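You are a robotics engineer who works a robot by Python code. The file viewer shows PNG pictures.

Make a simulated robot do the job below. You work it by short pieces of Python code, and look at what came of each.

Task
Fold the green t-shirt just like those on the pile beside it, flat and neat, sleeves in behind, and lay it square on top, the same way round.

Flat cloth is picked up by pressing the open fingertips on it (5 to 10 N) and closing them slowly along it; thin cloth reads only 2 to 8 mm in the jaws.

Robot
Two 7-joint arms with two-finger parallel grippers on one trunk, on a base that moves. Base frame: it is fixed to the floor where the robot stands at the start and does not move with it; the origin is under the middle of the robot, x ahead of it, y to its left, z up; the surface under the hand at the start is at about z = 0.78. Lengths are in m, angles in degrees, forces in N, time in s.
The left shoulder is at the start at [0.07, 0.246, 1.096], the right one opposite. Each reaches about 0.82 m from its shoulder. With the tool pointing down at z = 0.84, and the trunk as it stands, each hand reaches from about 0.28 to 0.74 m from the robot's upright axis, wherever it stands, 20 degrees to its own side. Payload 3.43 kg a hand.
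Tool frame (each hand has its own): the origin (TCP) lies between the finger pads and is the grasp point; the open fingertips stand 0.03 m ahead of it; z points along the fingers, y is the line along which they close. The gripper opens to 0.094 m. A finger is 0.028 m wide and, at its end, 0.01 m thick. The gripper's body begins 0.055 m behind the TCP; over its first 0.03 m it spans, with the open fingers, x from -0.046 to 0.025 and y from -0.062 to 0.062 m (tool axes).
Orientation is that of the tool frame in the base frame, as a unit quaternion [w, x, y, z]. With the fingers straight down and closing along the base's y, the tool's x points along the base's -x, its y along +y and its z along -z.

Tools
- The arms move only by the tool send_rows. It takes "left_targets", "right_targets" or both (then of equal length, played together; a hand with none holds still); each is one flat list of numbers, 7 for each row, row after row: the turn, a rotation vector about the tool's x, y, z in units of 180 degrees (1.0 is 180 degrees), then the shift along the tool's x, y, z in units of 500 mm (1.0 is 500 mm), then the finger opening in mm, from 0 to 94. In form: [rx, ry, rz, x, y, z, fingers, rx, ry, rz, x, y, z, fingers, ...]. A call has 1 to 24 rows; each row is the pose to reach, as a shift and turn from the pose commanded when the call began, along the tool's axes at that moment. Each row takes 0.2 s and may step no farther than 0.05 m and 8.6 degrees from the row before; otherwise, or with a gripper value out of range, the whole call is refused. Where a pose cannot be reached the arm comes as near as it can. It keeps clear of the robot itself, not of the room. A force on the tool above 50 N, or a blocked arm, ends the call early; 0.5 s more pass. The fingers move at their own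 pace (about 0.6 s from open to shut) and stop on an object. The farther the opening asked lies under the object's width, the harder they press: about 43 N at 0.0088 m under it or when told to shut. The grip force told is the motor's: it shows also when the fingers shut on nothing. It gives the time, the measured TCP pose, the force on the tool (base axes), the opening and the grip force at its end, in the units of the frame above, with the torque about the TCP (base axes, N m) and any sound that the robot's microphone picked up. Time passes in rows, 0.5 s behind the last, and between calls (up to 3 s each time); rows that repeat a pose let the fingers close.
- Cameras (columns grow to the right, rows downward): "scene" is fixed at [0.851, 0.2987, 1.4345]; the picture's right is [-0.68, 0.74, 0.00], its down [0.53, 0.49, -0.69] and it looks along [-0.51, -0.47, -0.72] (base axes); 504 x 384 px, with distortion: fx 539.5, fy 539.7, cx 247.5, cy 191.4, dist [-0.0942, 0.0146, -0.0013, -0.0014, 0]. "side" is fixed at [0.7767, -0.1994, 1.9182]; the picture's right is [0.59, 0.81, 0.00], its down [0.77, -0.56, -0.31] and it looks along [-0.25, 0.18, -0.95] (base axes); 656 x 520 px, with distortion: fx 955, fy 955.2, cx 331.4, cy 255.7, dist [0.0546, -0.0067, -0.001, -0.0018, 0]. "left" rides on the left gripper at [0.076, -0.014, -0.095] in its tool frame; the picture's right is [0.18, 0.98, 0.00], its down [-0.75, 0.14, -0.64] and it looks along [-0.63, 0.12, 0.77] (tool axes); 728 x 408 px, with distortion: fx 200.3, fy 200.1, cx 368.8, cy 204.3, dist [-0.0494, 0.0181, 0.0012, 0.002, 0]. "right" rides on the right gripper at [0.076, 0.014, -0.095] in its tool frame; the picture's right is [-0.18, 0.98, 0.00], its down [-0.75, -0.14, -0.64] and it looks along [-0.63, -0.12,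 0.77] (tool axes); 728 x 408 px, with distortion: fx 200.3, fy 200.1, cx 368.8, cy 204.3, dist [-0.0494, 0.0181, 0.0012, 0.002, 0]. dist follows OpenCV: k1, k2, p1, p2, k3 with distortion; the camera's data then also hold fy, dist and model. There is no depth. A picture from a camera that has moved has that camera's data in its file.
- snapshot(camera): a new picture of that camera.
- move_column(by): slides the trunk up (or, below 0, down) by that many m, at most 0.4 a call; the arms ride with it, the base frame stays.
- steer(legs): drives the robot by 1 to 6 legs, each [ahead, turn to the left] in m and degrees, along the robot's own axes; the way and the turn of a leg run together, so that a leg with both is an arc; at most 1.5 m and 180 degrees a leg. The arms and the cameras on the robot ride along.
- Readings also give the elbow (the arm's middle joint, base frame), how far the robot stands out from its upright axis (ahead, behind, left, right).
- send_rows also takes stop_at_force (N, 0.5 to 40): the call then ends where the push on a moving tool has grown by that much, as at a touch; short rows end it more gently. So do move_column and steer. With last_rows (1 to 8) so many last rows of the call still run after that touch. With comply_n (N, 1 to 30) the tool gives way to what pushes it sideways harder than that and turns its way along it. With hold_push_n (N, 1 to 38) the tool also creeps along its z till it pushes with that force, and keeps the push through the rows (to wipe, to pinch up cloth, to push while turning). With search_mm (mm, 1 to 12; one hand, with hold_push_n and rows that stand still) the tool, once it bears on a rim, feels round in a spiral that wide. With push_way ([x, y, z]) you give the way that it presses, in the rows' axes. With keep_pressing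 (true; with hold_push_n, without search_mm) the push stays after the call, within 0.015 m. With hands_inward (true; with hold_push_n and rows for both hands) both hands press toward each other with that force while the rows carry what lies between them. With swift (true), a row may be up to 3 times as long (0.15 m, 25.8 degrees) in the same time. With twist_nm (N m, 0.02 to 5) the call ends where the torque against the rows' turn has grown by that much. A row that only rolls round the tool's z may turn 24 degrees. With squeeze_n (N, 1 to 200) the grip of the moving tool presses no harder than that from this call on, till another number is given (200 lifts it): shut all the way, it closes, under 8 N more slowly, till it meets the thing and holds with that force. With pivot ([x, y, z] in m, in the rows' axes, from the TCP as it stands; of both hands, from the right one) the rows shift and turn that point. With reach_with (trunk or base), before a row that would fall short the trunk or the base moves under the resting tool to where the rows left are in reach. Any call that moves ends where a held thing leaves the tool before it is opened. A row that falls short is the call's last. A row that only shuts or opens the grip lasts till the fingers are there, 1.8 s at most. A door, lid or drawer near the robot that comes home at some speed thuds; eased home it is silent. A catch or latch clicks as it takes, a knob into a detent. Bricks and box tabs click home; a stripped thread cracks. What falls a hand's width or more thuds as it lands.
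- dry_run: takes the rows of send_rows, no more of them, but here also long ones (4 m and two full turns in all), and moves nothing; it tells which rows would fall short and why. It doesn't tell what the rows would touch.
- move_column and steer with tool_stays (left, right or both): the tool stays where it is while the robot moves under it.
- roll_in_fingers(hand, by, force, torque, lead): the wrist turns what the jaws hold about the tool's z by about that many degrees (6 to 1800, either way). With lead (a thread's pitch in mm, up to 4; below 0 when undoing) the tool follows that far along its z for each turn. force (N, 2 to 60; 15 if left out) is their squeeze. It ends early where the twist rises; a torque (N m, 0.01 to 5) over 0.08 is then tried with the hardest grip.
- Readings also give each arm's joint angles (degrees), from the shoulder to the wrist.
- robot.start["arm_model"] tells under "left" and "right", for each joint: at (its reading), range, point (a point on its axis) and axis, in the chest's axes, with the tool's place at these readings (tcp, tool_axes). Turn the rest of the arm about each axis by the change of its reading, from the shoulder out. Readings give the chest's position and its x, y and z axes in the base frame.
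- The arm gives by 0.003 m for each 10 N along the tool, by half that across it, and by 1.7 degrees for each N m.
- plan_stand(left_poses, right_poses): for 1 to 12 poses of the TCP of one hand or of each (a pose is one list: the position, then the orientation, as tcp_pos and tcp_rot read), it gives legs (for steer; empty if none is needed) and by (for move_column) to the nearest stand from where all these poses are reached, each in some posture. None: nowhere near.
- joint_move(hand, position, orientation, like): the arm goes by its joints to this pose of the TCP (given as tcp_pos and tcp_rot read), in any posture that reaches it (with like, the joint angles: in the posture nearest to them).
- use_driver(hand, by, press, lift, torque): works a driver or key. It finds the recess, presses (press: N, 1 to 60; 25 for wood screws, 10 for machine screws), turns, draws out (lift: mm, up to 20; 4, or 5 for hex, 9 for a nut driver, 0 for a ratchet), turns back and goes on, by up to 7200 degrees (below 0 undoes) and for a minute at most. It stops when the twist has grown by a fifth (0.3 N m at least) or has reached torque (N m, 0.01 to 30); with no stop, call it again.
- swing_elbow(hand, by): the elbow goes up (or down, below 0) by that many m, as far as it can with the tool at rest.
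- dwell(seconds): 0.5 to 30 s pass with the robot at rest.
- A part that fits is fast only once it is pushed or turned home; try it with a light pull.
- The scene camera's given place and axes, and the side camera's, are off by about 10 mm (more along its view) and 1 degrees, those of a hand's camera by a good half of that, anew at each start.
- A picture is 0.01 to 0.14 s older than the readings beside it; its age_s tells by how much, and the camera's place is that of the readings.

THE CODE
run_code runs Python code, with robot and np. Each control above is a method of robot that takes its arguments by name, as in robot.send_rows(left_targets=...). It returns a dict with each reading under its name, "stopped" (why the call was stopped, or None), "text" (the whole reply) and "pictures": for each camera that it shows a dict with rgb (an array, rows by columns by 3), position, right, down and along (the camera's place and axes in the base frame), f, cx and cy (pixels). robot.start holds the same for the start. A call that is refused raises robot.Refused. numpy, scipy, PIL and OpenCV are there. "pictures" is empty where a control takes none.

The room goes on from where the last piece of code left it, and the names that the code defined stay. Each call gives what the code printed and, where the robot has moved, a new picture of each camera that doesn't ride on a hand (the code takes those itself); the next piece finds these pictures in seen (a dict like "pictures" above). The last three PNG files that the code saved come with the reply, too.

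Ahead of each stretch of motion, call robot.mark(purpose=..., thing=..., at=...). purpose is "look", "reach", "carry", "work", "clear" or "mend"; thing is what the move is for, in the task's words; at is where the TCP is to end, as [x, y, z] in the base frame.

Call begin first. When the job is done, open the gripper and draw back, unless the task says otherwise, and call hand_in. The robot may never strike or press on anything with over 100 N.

Request:
begin()

```text
The code runs in /workdir/runs/start0.
time_s: 0.0
left_tcp_pos: [0.523, 0.1533, 1.0676]
left_tcp_rot: [-0.001, 0.0, 1.0, 0.0]
left_ft_force: [0.0, 0.0, 0.0]
left_wrist_torque: [0.0, 0.0, 0.0]
left_finger_gap: 0.0941
left_grip_force: 0.1
left_joint angles: [156.8, -1.2, 13.7, 88.3, 18.9, -81.6, 38.1]
left_elbow: [0.21, 0.233, 1.351]
right_tcp_pos: [0.385, -0.1778, 1.0245]
right_tcp_rot: [0.0, 0.0, 1.0, 0.0]
right_ft_force: [0.0, 0.0, 0.0]
right_wrist_torque: [0.0, 0.0, 0.0]
right_finger_gap: 0.0941
right_grip_force: 0.1
right_joint angles: [150.4, 48.0, 47.9, 124.9, 97.3, 93.0, -149.4]
right_elbow: [0.191, -0.447, 1.269]
trunk travel left (down, up): [-0.676, 0.164]
robot x, y, heading: [0.0005, 0.0033, -0.0]
stands out: [0.58, 0.27, 0.31, 0.52]
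chest position: [0.0001, -0.0001, 1.0958]
chest axes: [[1.0, 0.0, -0.0001], [0.0, 1.0, 0.0001], [0.0001, -0.0001, 1.0]]
at 0 s; pictures: scene, side
```

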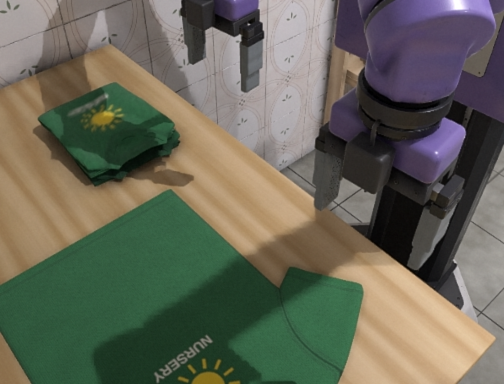

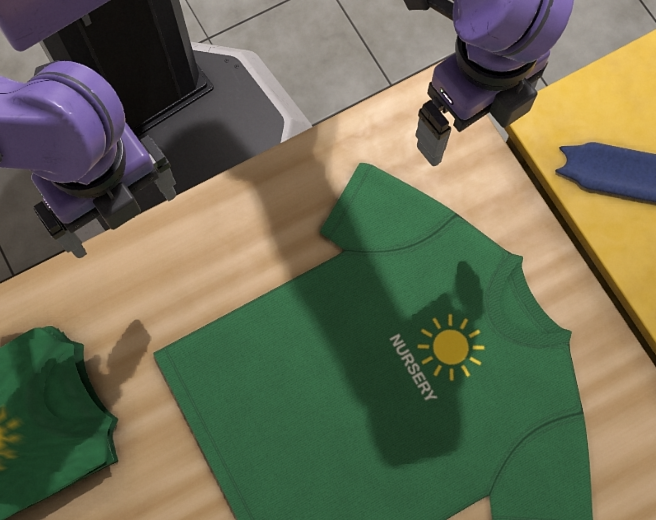

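```python
import numpy as np, cv2
from PIL import Image
print(robot.start.keys())
print(robot.start['arm_model'])
P={}
for c in ['scene','side','left','right']:
    r=robot.snapshot(camera=c)
    P[c]=r['pictures'][c]
    print(c,{k:v for k,v in P[c].items() if k!='rgb'})
def save(img,name,s=2):
    im=Image.fromarray(img); im=im.resize((int(im.width*s),int(im.height*s)),Image.LANCZOS); im.save(name)
save(P['left']['rgb'],'l.png');save(P['right']['rgb'],'r.png');save(P['side']['rgb'],'side.png')
```

```text
dict_keys(['stopped', 'text', 'time_s', 'left_tcp_pos', 'left_tcp_rot', 'left_ft_force', 'left_wrist_torque', 'left_finger_gap', 'left_grip_force', 'left_joint angles', 'left_elbow', 'right_tcp_pos', 'right_tcp_rot', 'right_ft_force', 'right_wrist_torque', 'right_finger_gap', 'right_grip_force', 'right_joint angles', 'right_elbow', 'trunk travel left (down, up)', 'robot x, y, heading', 'stands out', 'chest position', 'chest axes', 'pictures', 'arm_model'])
{'left': {'at': [156.82, -1.22, 13.67, 88.32, 18.88, -81.64, 38.08], 'range': [[-66.0, 170.0], [-23.0, 147.0], [-147.0, 147.0], [2.0, 144.0], [-164.0, 164.0], [-164.0, 164.0], [-172.0, 172.0]], 'point': [[0.0699, 0.1771, 0.0001], [0.0699, 0.2464, 0.0001], [0.104, 0.2445, 0.0799], [0.2102, 0.2332, 0.2547], [0.3177, 0.2074, 0.2438], [0.5229, 0.1536, 0.162], [0.5229, 0.1535, 0.107]], 'axis': [[0.0, -1.0, 0.0001], [-0.9193, 0.0, 0.3935], [-0.3934, 0.0212, -0.9191], [0.2254, 0.9715, -0.074], [-0.9025, 0.2368, 0.3598], [-0.5332, -0.6815, 0.5012], [0.0009, 0.0008, 1.0]], 'slides': [False, False, False, False, False, False, False], 'tcp': [0.5228, 0.1534, -0.028], 'tool_axes': [[-1.0, -0.0007, 0.0009], [-0.0007, 1.0, -0.0008], [-0.0009, -0.0008, -1.0]]}, 'right': {'at': [150.38, 47.98, 47.92, 124.92, 97.34, 92.95, -149.36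], 'range': [[-66.0, 170.0], [-23.0, 147.0], [-147.0, 147.0], [2.0, 144.0], [-164.0, 164.0], [-164.0, 164.0], [-172.0, 172.0]], 'point': [[0.0699, -0.177, 0.0001], [0.0699, -0.2462, 0.0001], [0.0986, -0.3107, 0.0506], [0.191, -0.4466, 0.173], [0.2683, -0.3671, 0.167], [0.3847, -0.1777, 0.1189], [0.3847, -0.1777, 0.0639]], 'axis': [[0.0, -1.0, 0.0001], [0.8694, 0.0, -0.4942], [0.3308, -0.7429, 0.582], [-0.3993, 0.4486, 0.7996], [0.5118, 0.8326, -0.2116], [-0.4415, 0.745, -0.5001], [-0.0001, 0.0, -1.0]], 'slides': [False, False, False, False, False, False, False], 'tcp': [0.3847, -0.1777, -0.0711], 'tool_axes': [[-1.0, -0.0001, 0.0001], [-0.0001, 1.0, 0.0], [-0.0001, 0.0, -1.0]]}}
scene {'position': array([0.851 , 0.2987, 1.4345]), 'right': array([-0.6759,  0.737 ,  0.    ]), 'down': array([ 0.5312,  0.4871, -0.6933]), 'along': array([-0.511 , -0.4685, -0.7207]), 'f': 539.5, 'cx': 247.5, 'cy': 191.4, 'fy': 539.7, 'dist': array([-0.0942,  0.0146, -0.0013, -0.0014,  0.    ]), 'model': 'radial', 'age_s': 0.04}
side {'position': array([ 0.7767, -0.1994,  1.9182]), 'right': array([0.5898, 0.8076, 0.    ]), 'down': array([ 0.7682, -0.561 , -0.3084]), 'along': array([-0.2491,  0.1819, -0.9513]), 'f': 955.0, 'cx': 331.4, 'cy': 255.7, 'fy': 955.2, 'dist': array([ 0.0546, -0.0067, -0.001 , -0.0018,  0.    ]), 'model': 'radial', 'age_s': 0.027}
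left {'position': array([0.4474, 0.1389, 1.1624]), 'right': array([-1.839e-01,  9.830e-01,  4.000e-04]), 'down': array([0.755 , 0.141 , 0.6404]), 'along': array([ 0.6294,  0.118 , -0.768 ]), 'f': 200.3, 'cx': 368.8, 'cy': 204.3, 'fy': 200.1, 'dist': array([-0.0494,  0.0181,  0.0012,  0.002 ,  0.    ]), 'model': 'radial', 'age_s': 0.037}
right {'position': array([ 0.3085, -0.1631,  1.1186]), 'right': array([1.849e-01, 9.827e-01, 6.000e-04]), 'down': array([ 0.7543, -0.1422,  0.641 ]), 'along': array([ 0.6301, -0.1181, -0.7676]), 'f': 200.3, 'cx': 368.8, 'cy': 204.3, 'fy': 200.1, 'dist': array([-0.0494,  0.0181,  0.0012,  0.002 ,  0.    ]), 'model': 'radial', 'age_s': 0.045}
at 0 s; pictures: l.png, r.png, side.png
```

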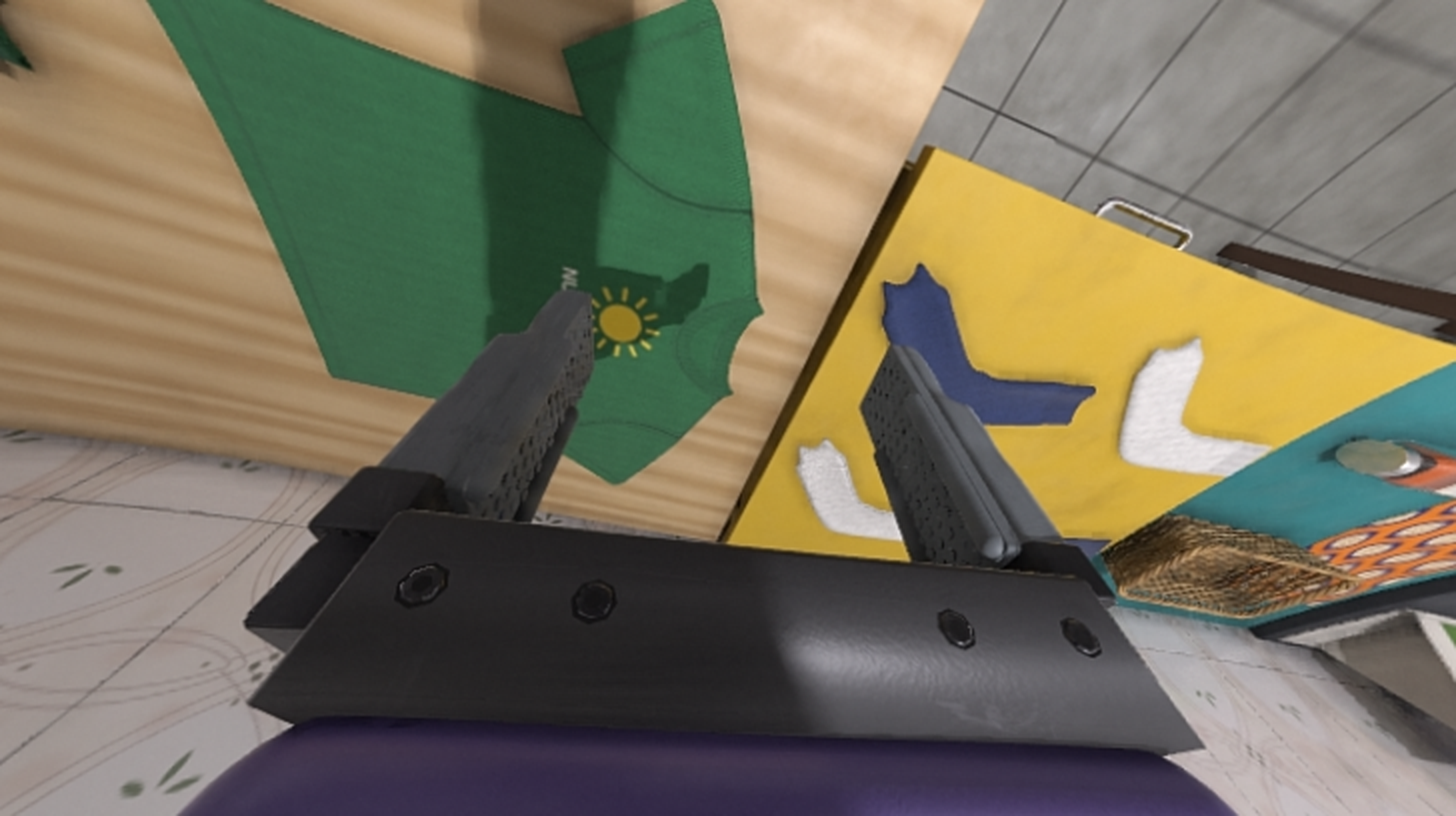

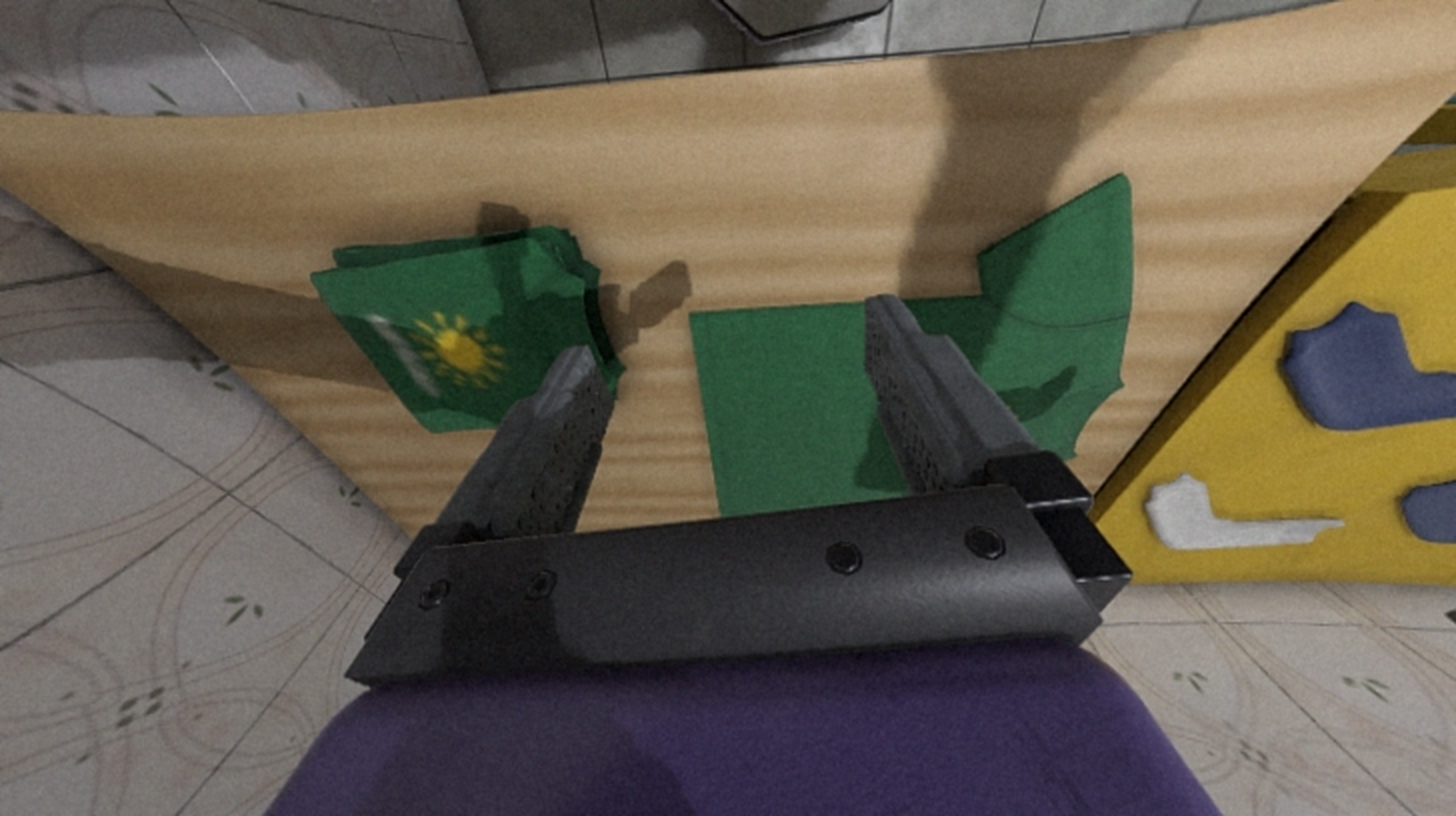

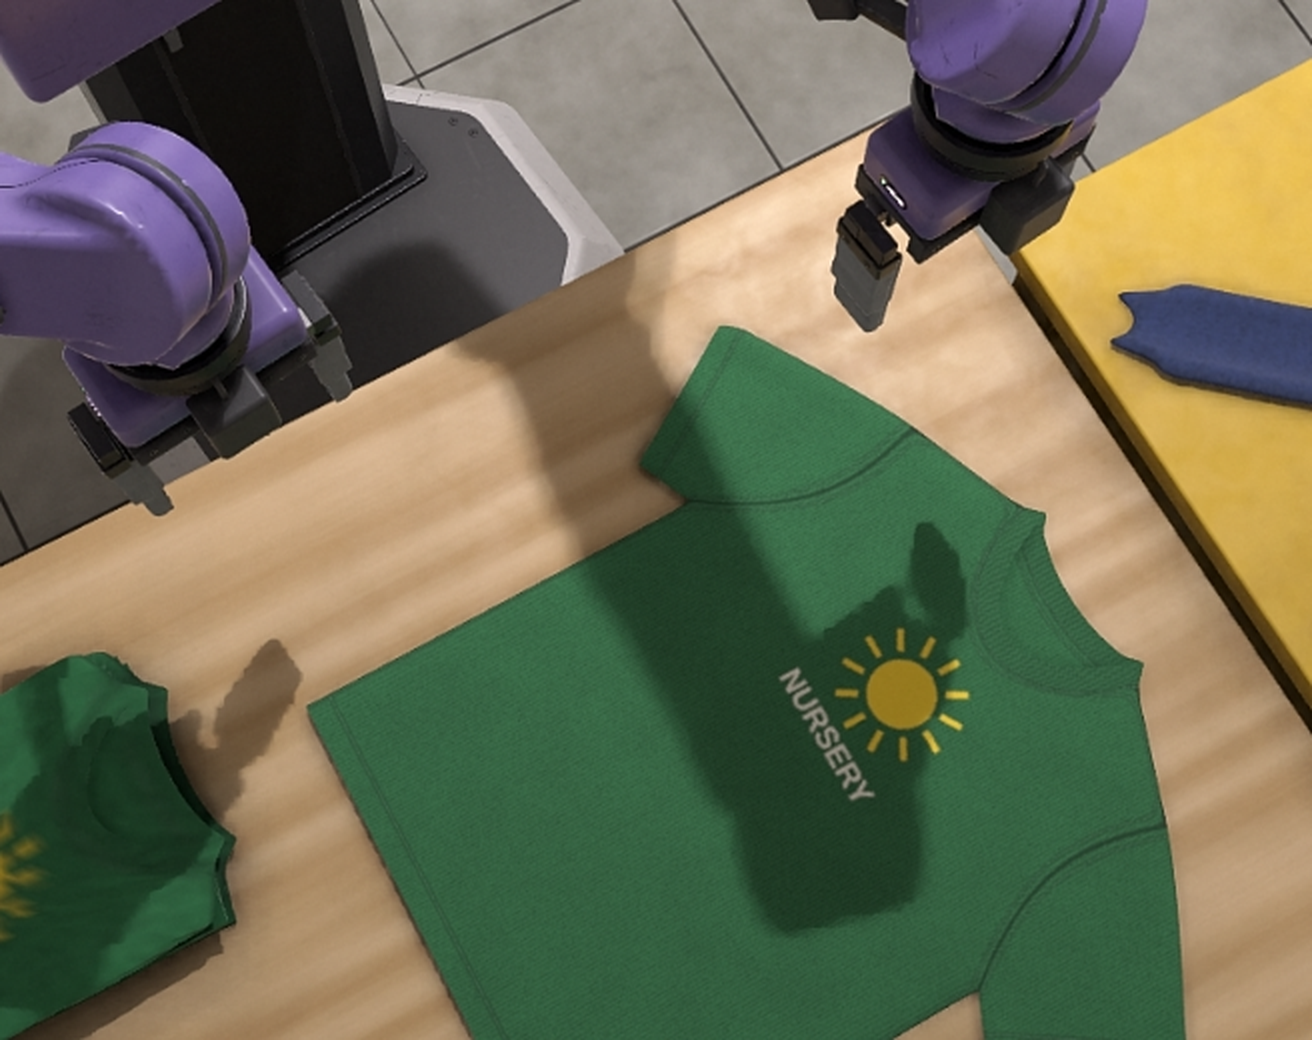

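```python
def K(p): return np.array([[p['f'],0,p['cx']],[0,p.get('fy',p['f']),p['cy']],[0,0,1.]])
def Rm(p): return np.array([p['right'],p['down'],p['along']])
def proj(p,X):
    X=np.asarray(X,float).reshape(-1,3)
    c=(X-p['position'])@Rm(p).T
    x=c[:,0]/c[:,2];y=c[:,1]/c[:,2]
    k1,k2,p1,p2,k3=p['dist'];r2=x*x+y*y
    d=1+k1*r2+k2*r2**2+k3*r2**3
    xd=x*d+2*p1*x*y+p2*(r2+2*x*x);yd=y*d+p1*(r2+2*y*y)+2*p2*x*y
    uv=np.c_[p['f']*xd+p['cx'],p.get('fy',p['f'])*yd+p['cy']]
    uv[(c[:,2]<0.01)|(r2>5.5)]=-1000
    return uv
def ray(p,uv):
    uv=np.asarray(uv,float).reshape(-1,1,2)
    n=cv2.undistortPointsIter(uv,K(p),np.array(p['dist']),None,None,(3,100,1e-9)).reshape(-1,2)
    return np.c_[n,np.ones(len(n))]@Rm(p)
def bp(p,uv,z=0.78):
    d=ray(p,uv); t=(z-p['position'][2])/d[:,2]
    return p['position']+d*t[:,None]
from PIL import ImageDraw
def ortho(p,name=None,z=0.78,xr=(0.2,1.0),yr=(-0.7,0.5),res=0.001,grid=0.05,gain=1.0):
    # up = +x, left = +y
    xs=np.arange(xr[1],xr[0],-res);ys=np.arange(yr[1],yr[0],-res)
    Y,X=np.meshgrid(ys,xs)
    uv=proj(p,np.c_[X.ravel(),Y.ravel(),np.full(X.size,z)]).astype(np.float32)
    im=cv2.remap(p['rgb'],uv[:,0].reshape(X.shape),uv[:,1].reshape(X.shape),cv2.INTER_CUBIC)
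    im=np.clip(im*gain,0,255).astype(np.uint8)
    if name:
        I=Image.fromarray(im);d=ImageDraw.Draw(I,'RGBA')
        for x in np.arange(np.ceil(xr[0]/grid)*grid,xr[1],grid):
            v=(xr[1]-x)/res; d.line([(0,v),(I.width,v)],fill=(255,255,255,50)); d.text((2,v),'%.2f'%x,fill=(255,255,0,255))
        for y in np.arange(np.ceil(yr[0]/grid)*grid,yr[1],grid):
            u=(yr[1]-y)/res; d.line([(u,0),(u,I.height)],fill=(255,255,255,50)); d.text((u+2,2),'%.2f'%y,fill=(255,255,0,255))
        I.save(name)
    return im
ortho(P['side'],'o1.png');ortho(P['scene'],'o2.png');ortho(P['right'],'o3.png')
```

```text
at 0 s; pictures: o1.png, o2.png, o3.png
```

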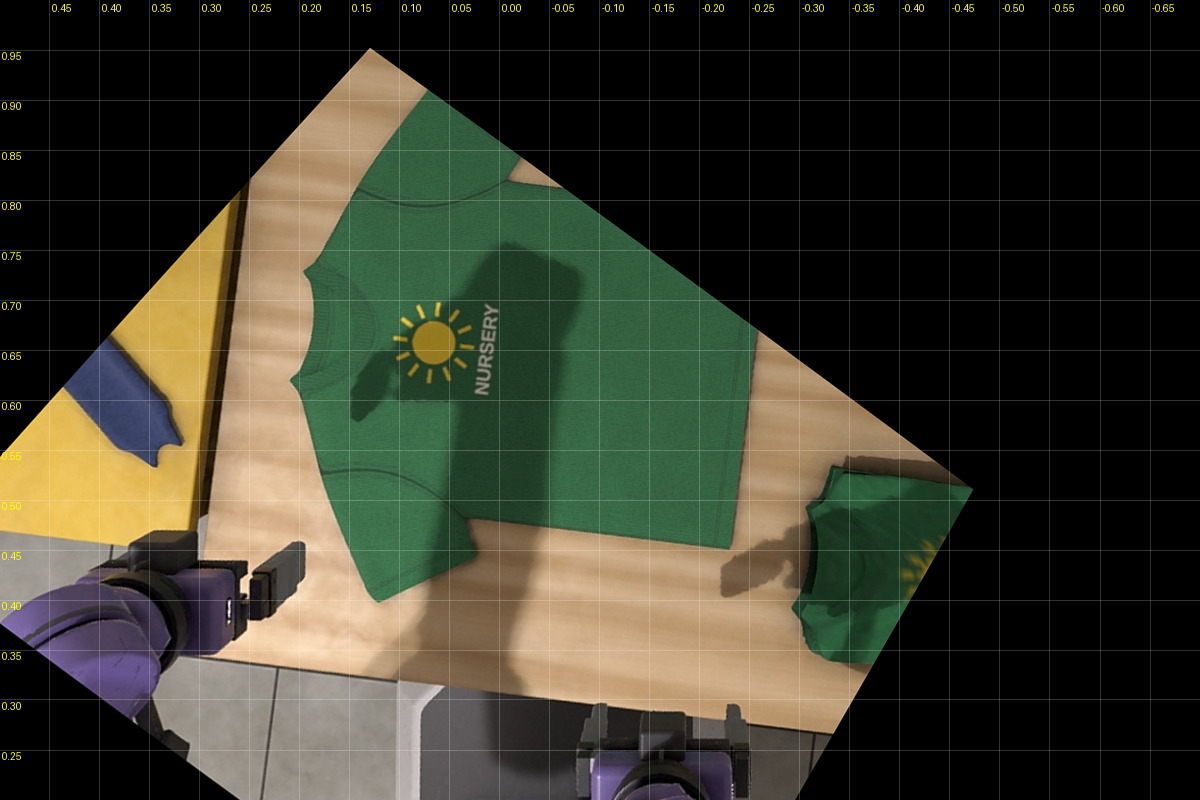

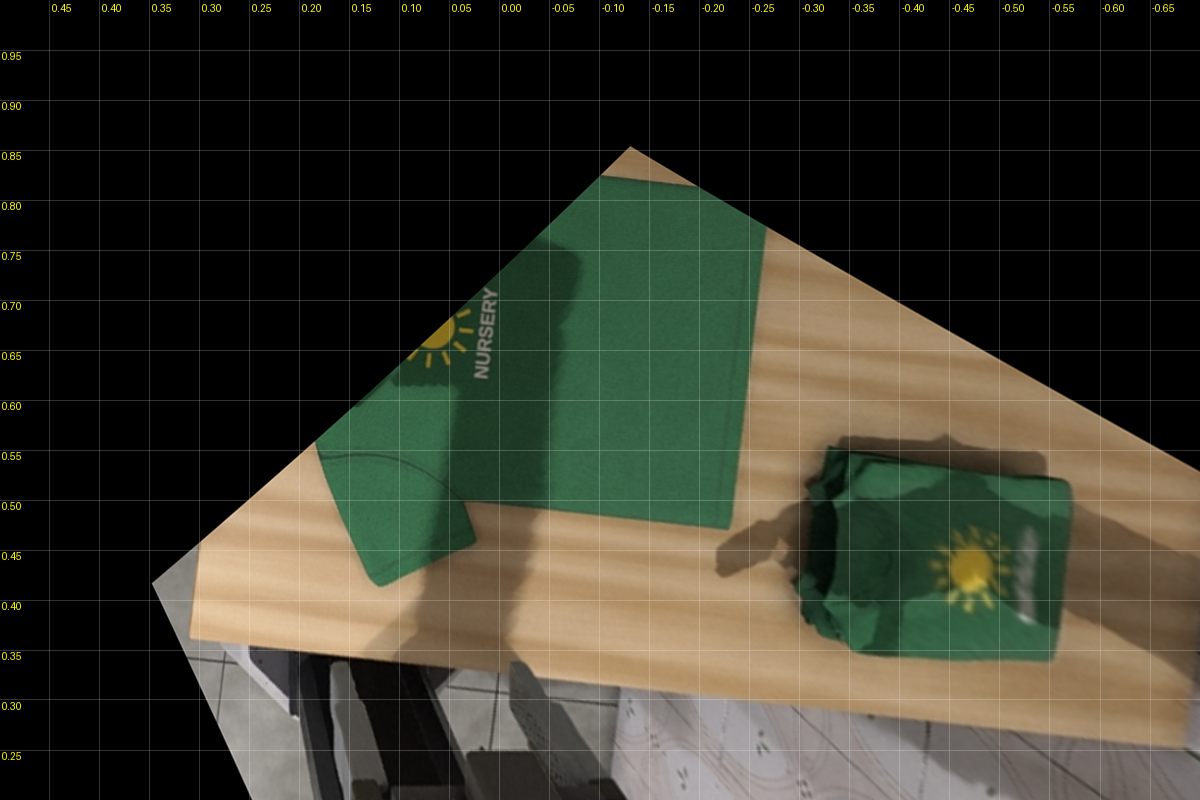

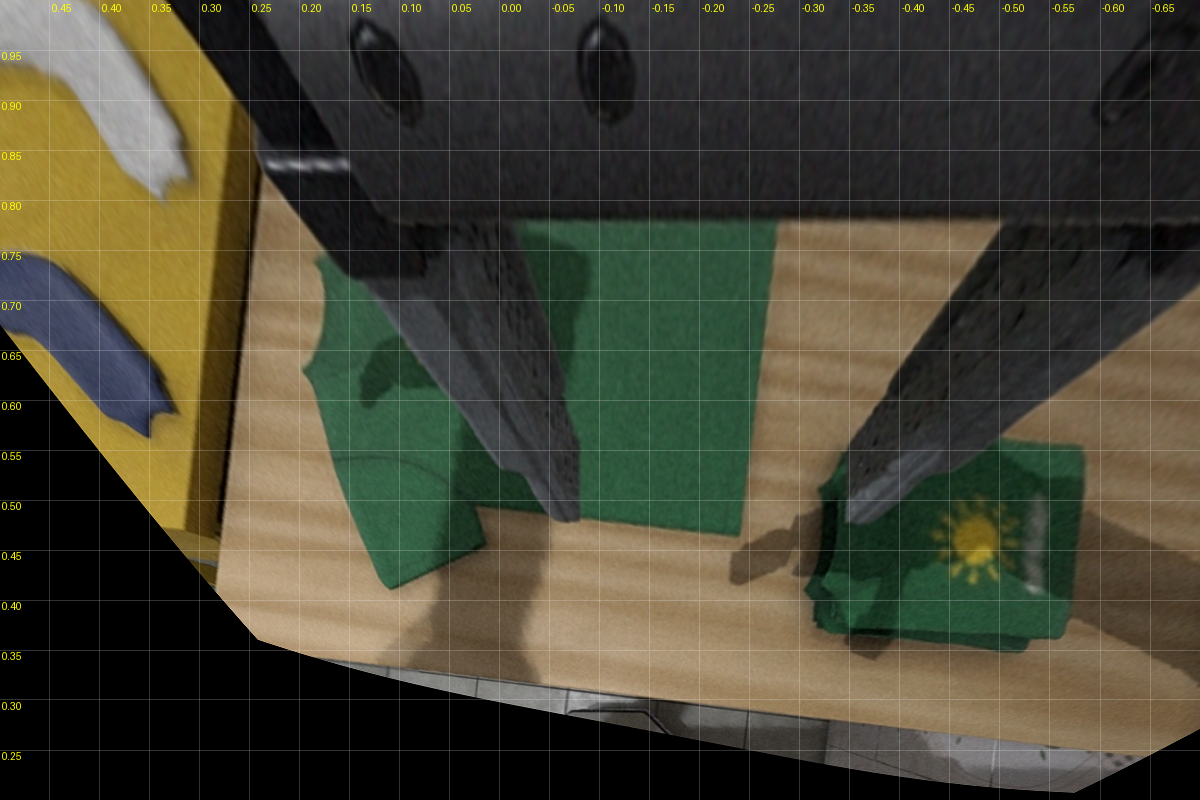

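```python
ortho(P['left'],'o1.png',xr=(0.2,1.3),yr=(-0.8,0.6),res=0.0012)
save(P['scene']['rgb'][60:200,20:200],'o2.png',7)
save(P['right']['rgb'][95:235,140:330],'o3.png',7)
```

```text
at 0 s; pictures: o1.png, o2.png, o3.png
```

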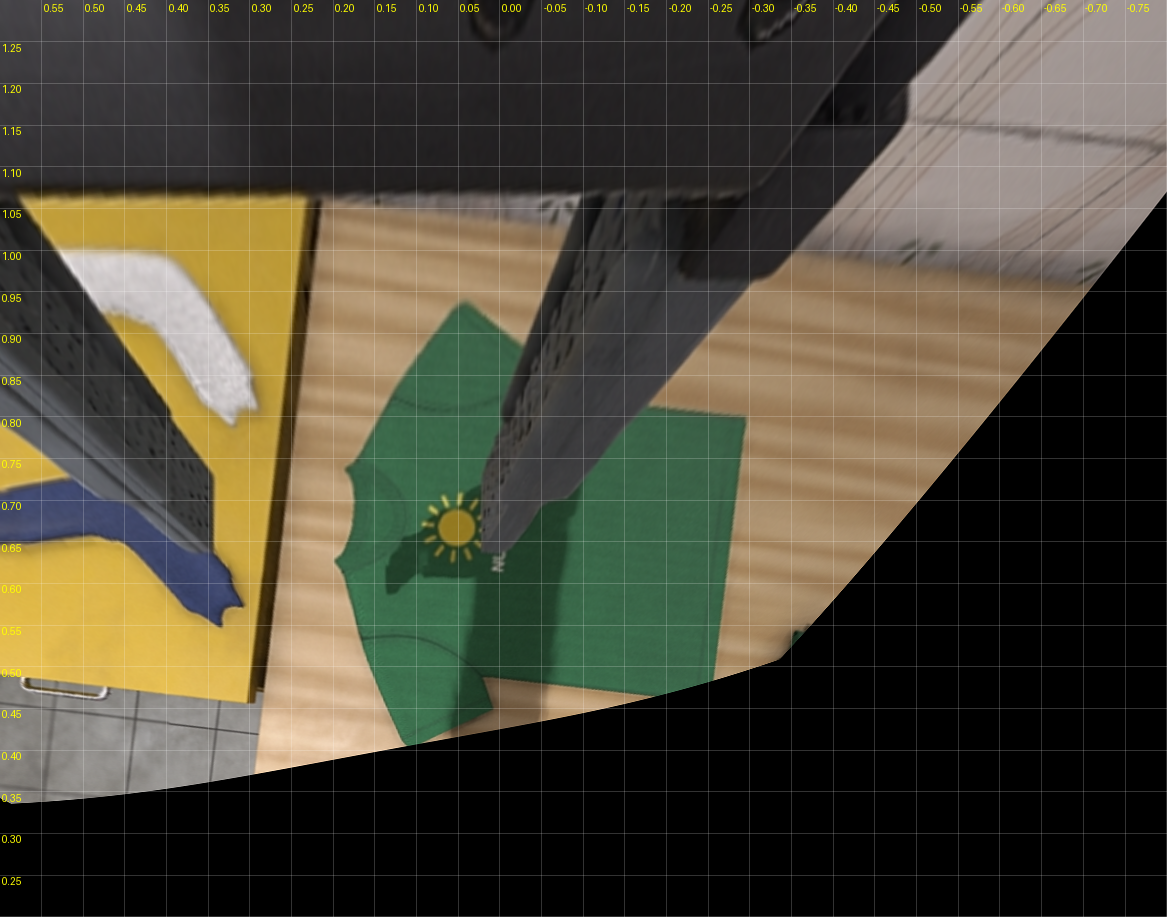

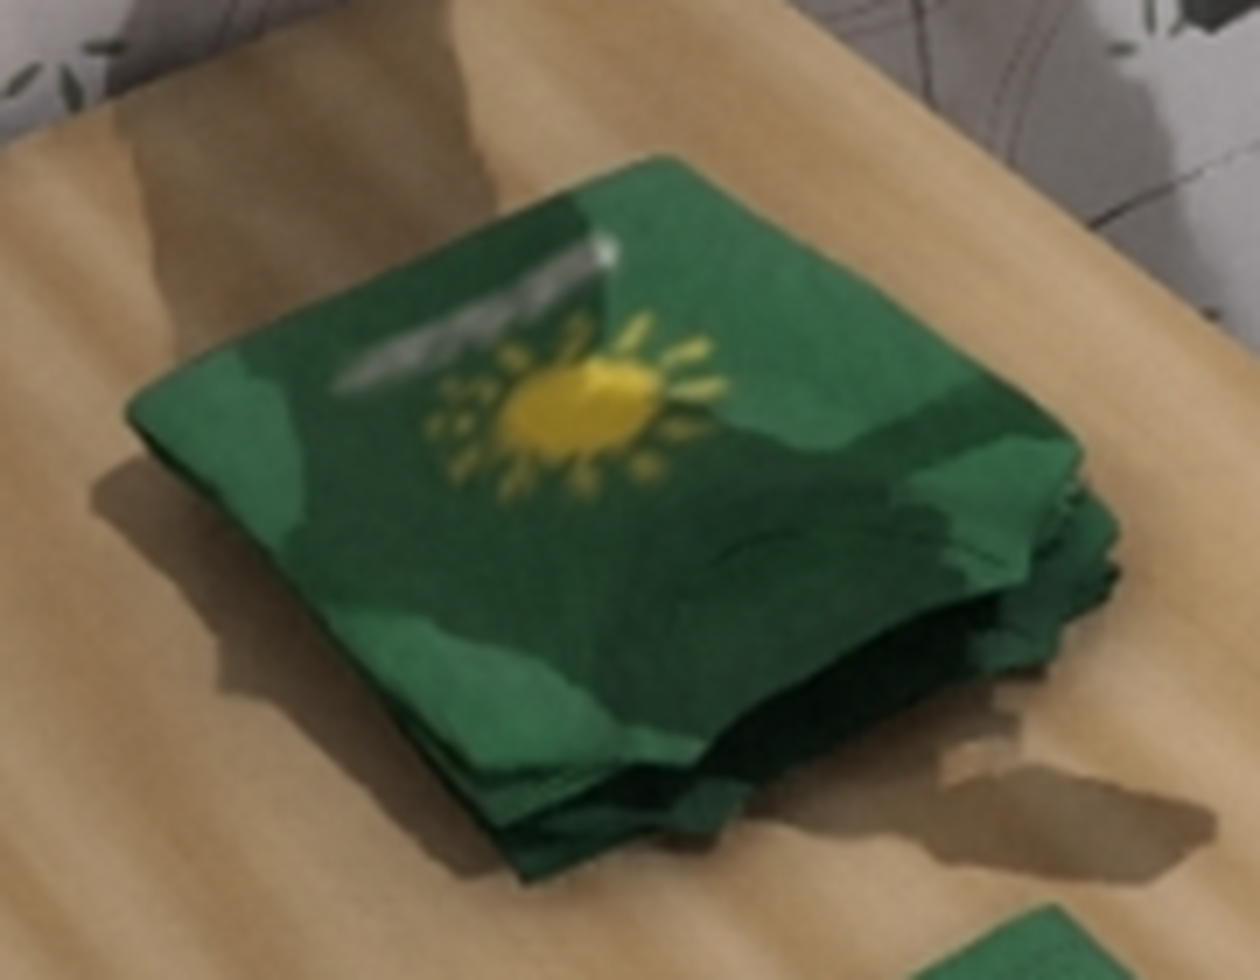

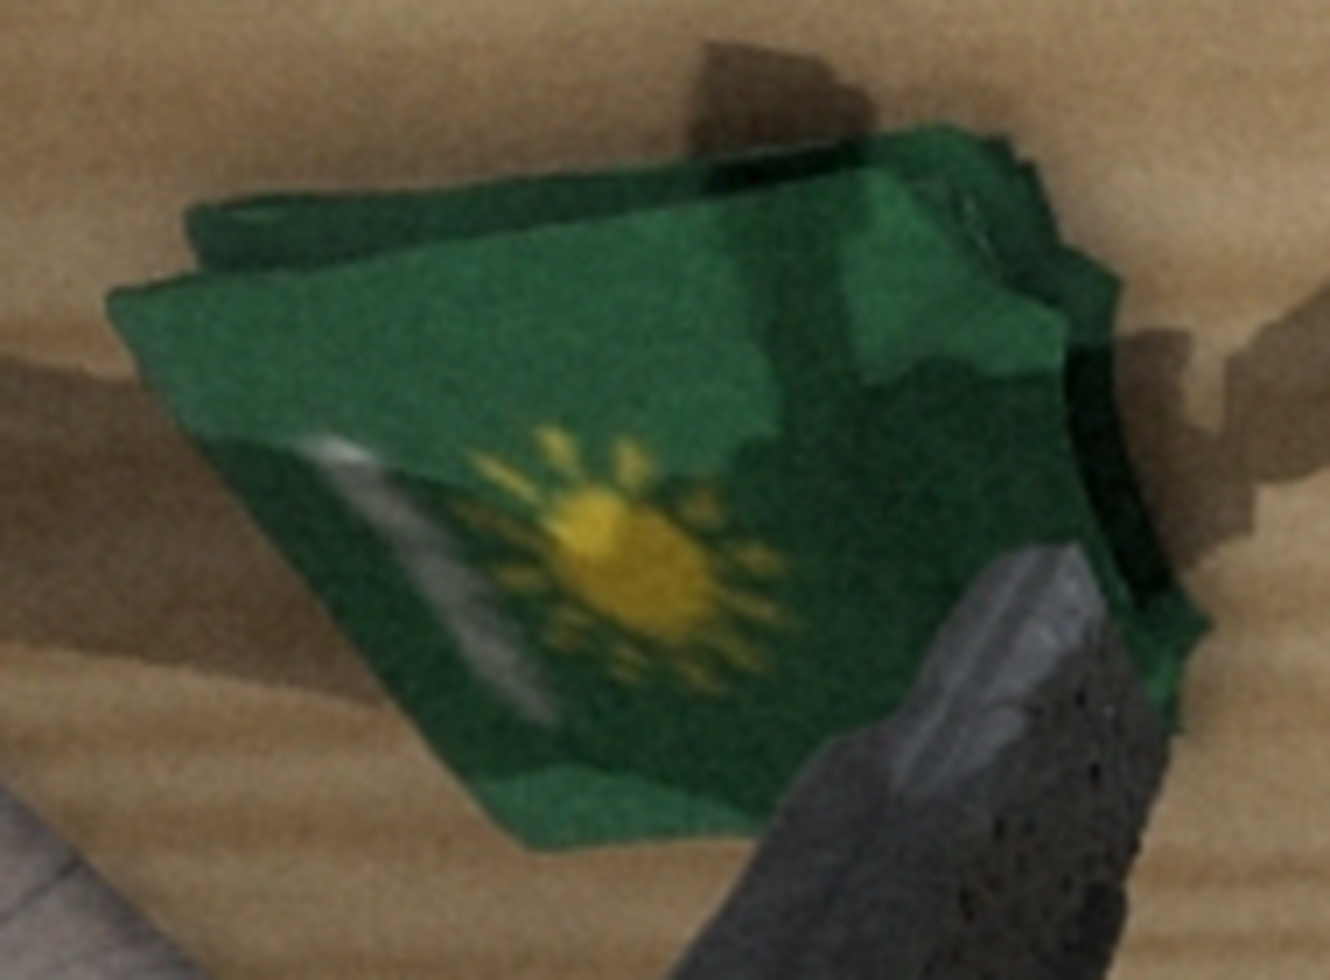

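```python
def tri(obs):
    A=np.zeros((3,3));b=np.zeros(3)
    for p,uv in obs:
        d=ray(p,[uv])[0];d/=np.linalg.norm(d);M=np.eye(3)-np.outer(d,d);A+=M;b+=M@p['position']
    X=np.linalg.solve(A,b)
    return X,[np.round(proj(p,X)[0]-uv,1) for p,uv in obs]
sc=lambda x,y:(20+(x+.5)/7-.5,60+(y+.5)/7-.5)
rc=lambda x,y:(140+(x+.5)/7-.5,95+(y+.5)/7-.5)
for n,a,b in [('fold near',sc(665,155),rc(108,293)),('fold far',sc(127,408),rc(530,848)),('sun',sc(580,410),rc(632,565)),('near shoulder',sc(1080,445),rc(875,172)),('near collar',sc(1025,582),rc(1065,320)),('hem corner',sc(1052,905),(345.5,156))]:
    print(n,tri([(P['scene'],a),(P['right'],b)]))
for z in (0,0.15,0.3):
    print(z,bp(P['side'],[(192,43),(250,50),(311,124),(283,120),(213,87),(205,72)],z).round(3).tolist())
    print(z,bp(P['right'],[(357,0),(379,21),(443,5)],z).round(3).tolist())
save(P['scene']['rgb'][0:384,200:504],'o1.png',3)
save(np.clip(P['right']['rgb'][0:90,0:728]*1.5,0,255).astype(np.uint8),'o2.png',2)
save(P['side']['rgb'][230:420,380:620],'o3.png',5)
```

```text
fold near (array([ 0.35724571, -0.52469098,  0.80442554]), [array([-0.9, -1.4]), array([ 2.3, -1. ])])
fold far (array([ 0.53023998, -0.53907053,  0.80723095]), [array([-1.5, -2.3]), array([ 2.3, -1.5])])
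sun (array([ 0.4467255 , -0.44691999,  0.80466827]), [array([-1.5, -1.7]), array([ 2.1, -1.4])])
near shoulder (array([ 0.36763875, -0.33326965,  0.8050479 ]), [array([-1.5, -1. ]), array([ 1.6, -1.5])])
near collar (array([ 0.40940772, -0.30929005,  0.79804463]), [array([-1.6, -1. ]), array([ 1.5, -1.5])])
hem corner (array([ 0.46716135, -0.23610451,  0.77195183]), [array([-0.9, -0.4]), array([ 0.7, -0.7])])
0 [[-0.32, 0.211, 0.0], [-0.229, 0.307, 0.0], [0.001, 0.311, -0.0], [-0.043, 0.267, 0.0], [-0.201, 0.187, 0.0], [-0.242, 0.194, -0.0]]
0 [[0.168, -0.186, 0.0], [0.247, -0.109, 0.0], [0.247, 0.152, 0.0]]
0.15 [[-0.234, 0.179, 0.15], [-0.15, 0.268, 0.15], [0.062, 0.271, 0.15], [0.021, 0.23, 0.15], [-0.124, 0.157, 0.15], [-0.163, 0.163, 0.15]]
0.15 [[0.187, -0.183, 0.15], [0.256, -0.116, 0.15], [0.255, 0.11, 0.15]]
0.3 [[-0.149, 0.147, 0.3], [-0.071, 0.228, 0.3], [0.123, 0.231, 0.3], [0.085, 0.194, 0.3], [-0.048, 0.127, 0.3], [-0.083, 0.132, 0.3]]
0.3 [[0.206, -0.18, 0.3], [0.264, -0.124, 0.3], [0.264, 0.068, 0.3]]
at 0 s; pictures: o1.png, o2.png, o3.png
```

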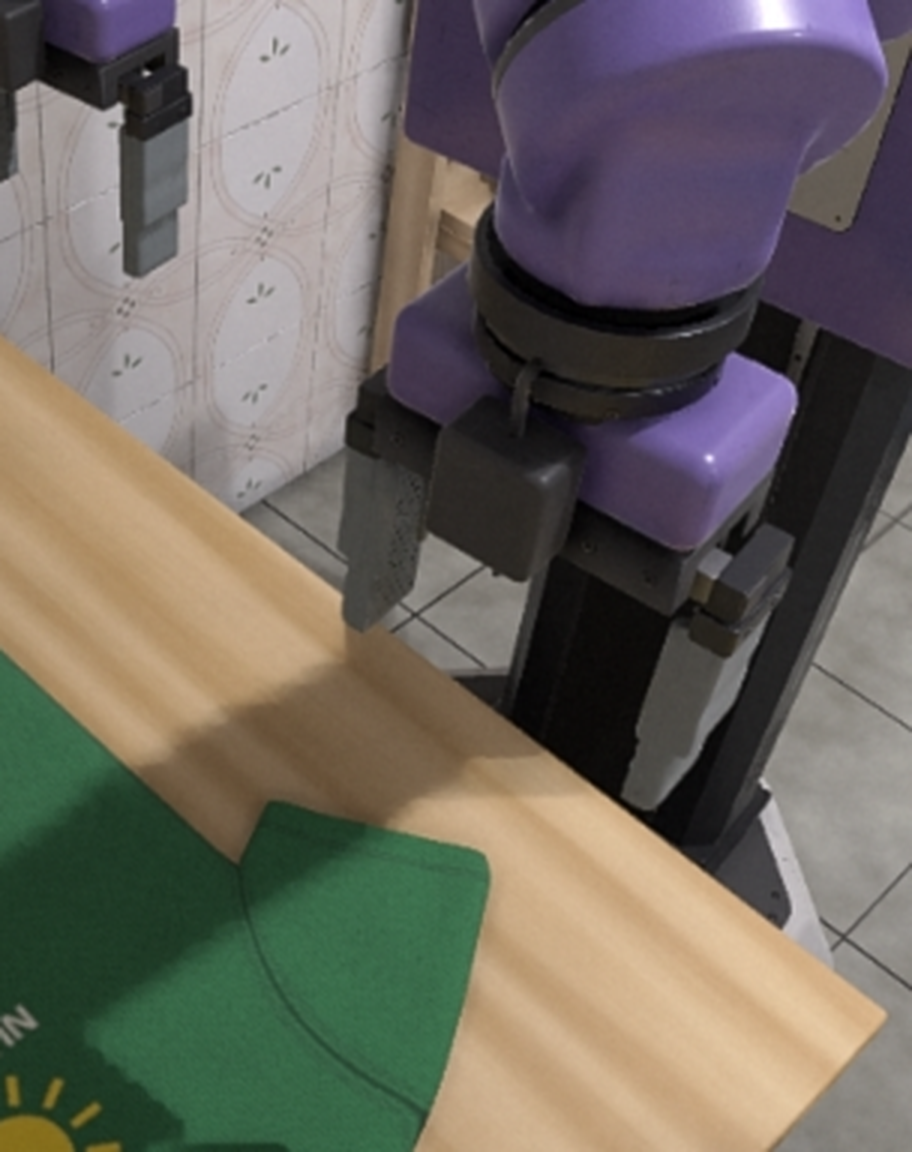

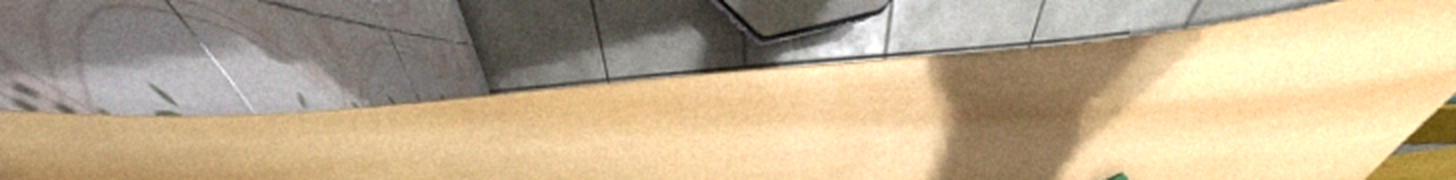

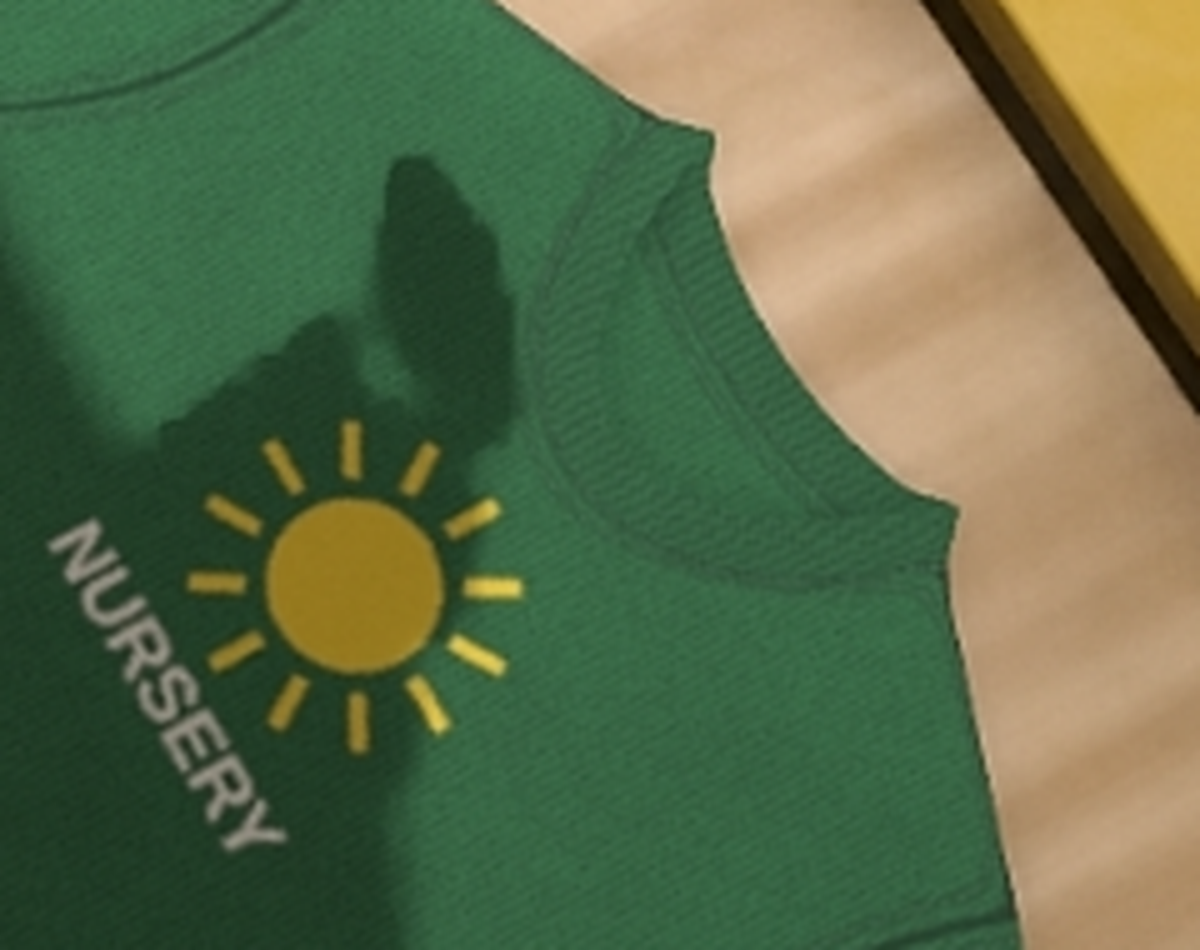

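```python
from scipy.spatial.transform import Rotation as Ro, Slerp
def q2R(q): return Ro.from_quat([q[1],q[2],q[3],q[0]])
def R2q(R): q=R.as_quat(); return [q[3],q[0],q[1],q[2]]
S=robot.start
def tips(st,h,w=0.010):
    p=np.array(st[h+'_tcp_pos']);R=q2R(st[h+'_tcp_rot']);g=st[h+'_finger_gap']/2
    return [p+R.apply([sx*w,sy*(g+t),0.03]) for sy in(-1,1) for (sx,t) in((-1,0),(1,0),(1,0.01),(-1,0.01))]
def crop(p,c,r=25,s=8,pts=None):
    x0=int(c[0]-r);y0=int(c[1]-r)
    im=Image.fromarray(p['rgb']).crop((x0,y0,x0+2*r,y0+2*r)).resize((2*r*s,2*r*s),Image.BICUBIC)
    d=ImageDraw.Draw(im)
    if pts is not None:
        for u,v in pts:
            a=(u-x0+.5)*s;b=(v-y0+.5)*s;d.ellipse([a-2,b-2,a+2,b+2],fill=(255,0,0))
    d.text((2,2),'%d,%d'%(x0,y0),fill=(255,255,0))
    return im
def sheet(ims,name,n=4):
    w,h=ims[0].size;m=(len(ims)+n-1)//n
    I=Image.new('RGB',(w*n,h*m))
    for i,im in enumerate(ims): I.paste(im,((i%n)*w,(i//n)*h))
    I.save(name)
ims=[]
for c,hs in [('scene',['left','right']),('side',['left','right']),('left',['left']),('right',['right'])]:
    for h in hs:
        uv=proj(P[c],tips(S,h))
        for k in(0,1):
            ims.append(crop(P[c],uv[4*k:4*k+4].mean(0),pts=uv[4*k:4*k+4],r=22))
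sheet(ims,'o1.png')
```

```text
at 0 s; pictures: o1.png
```

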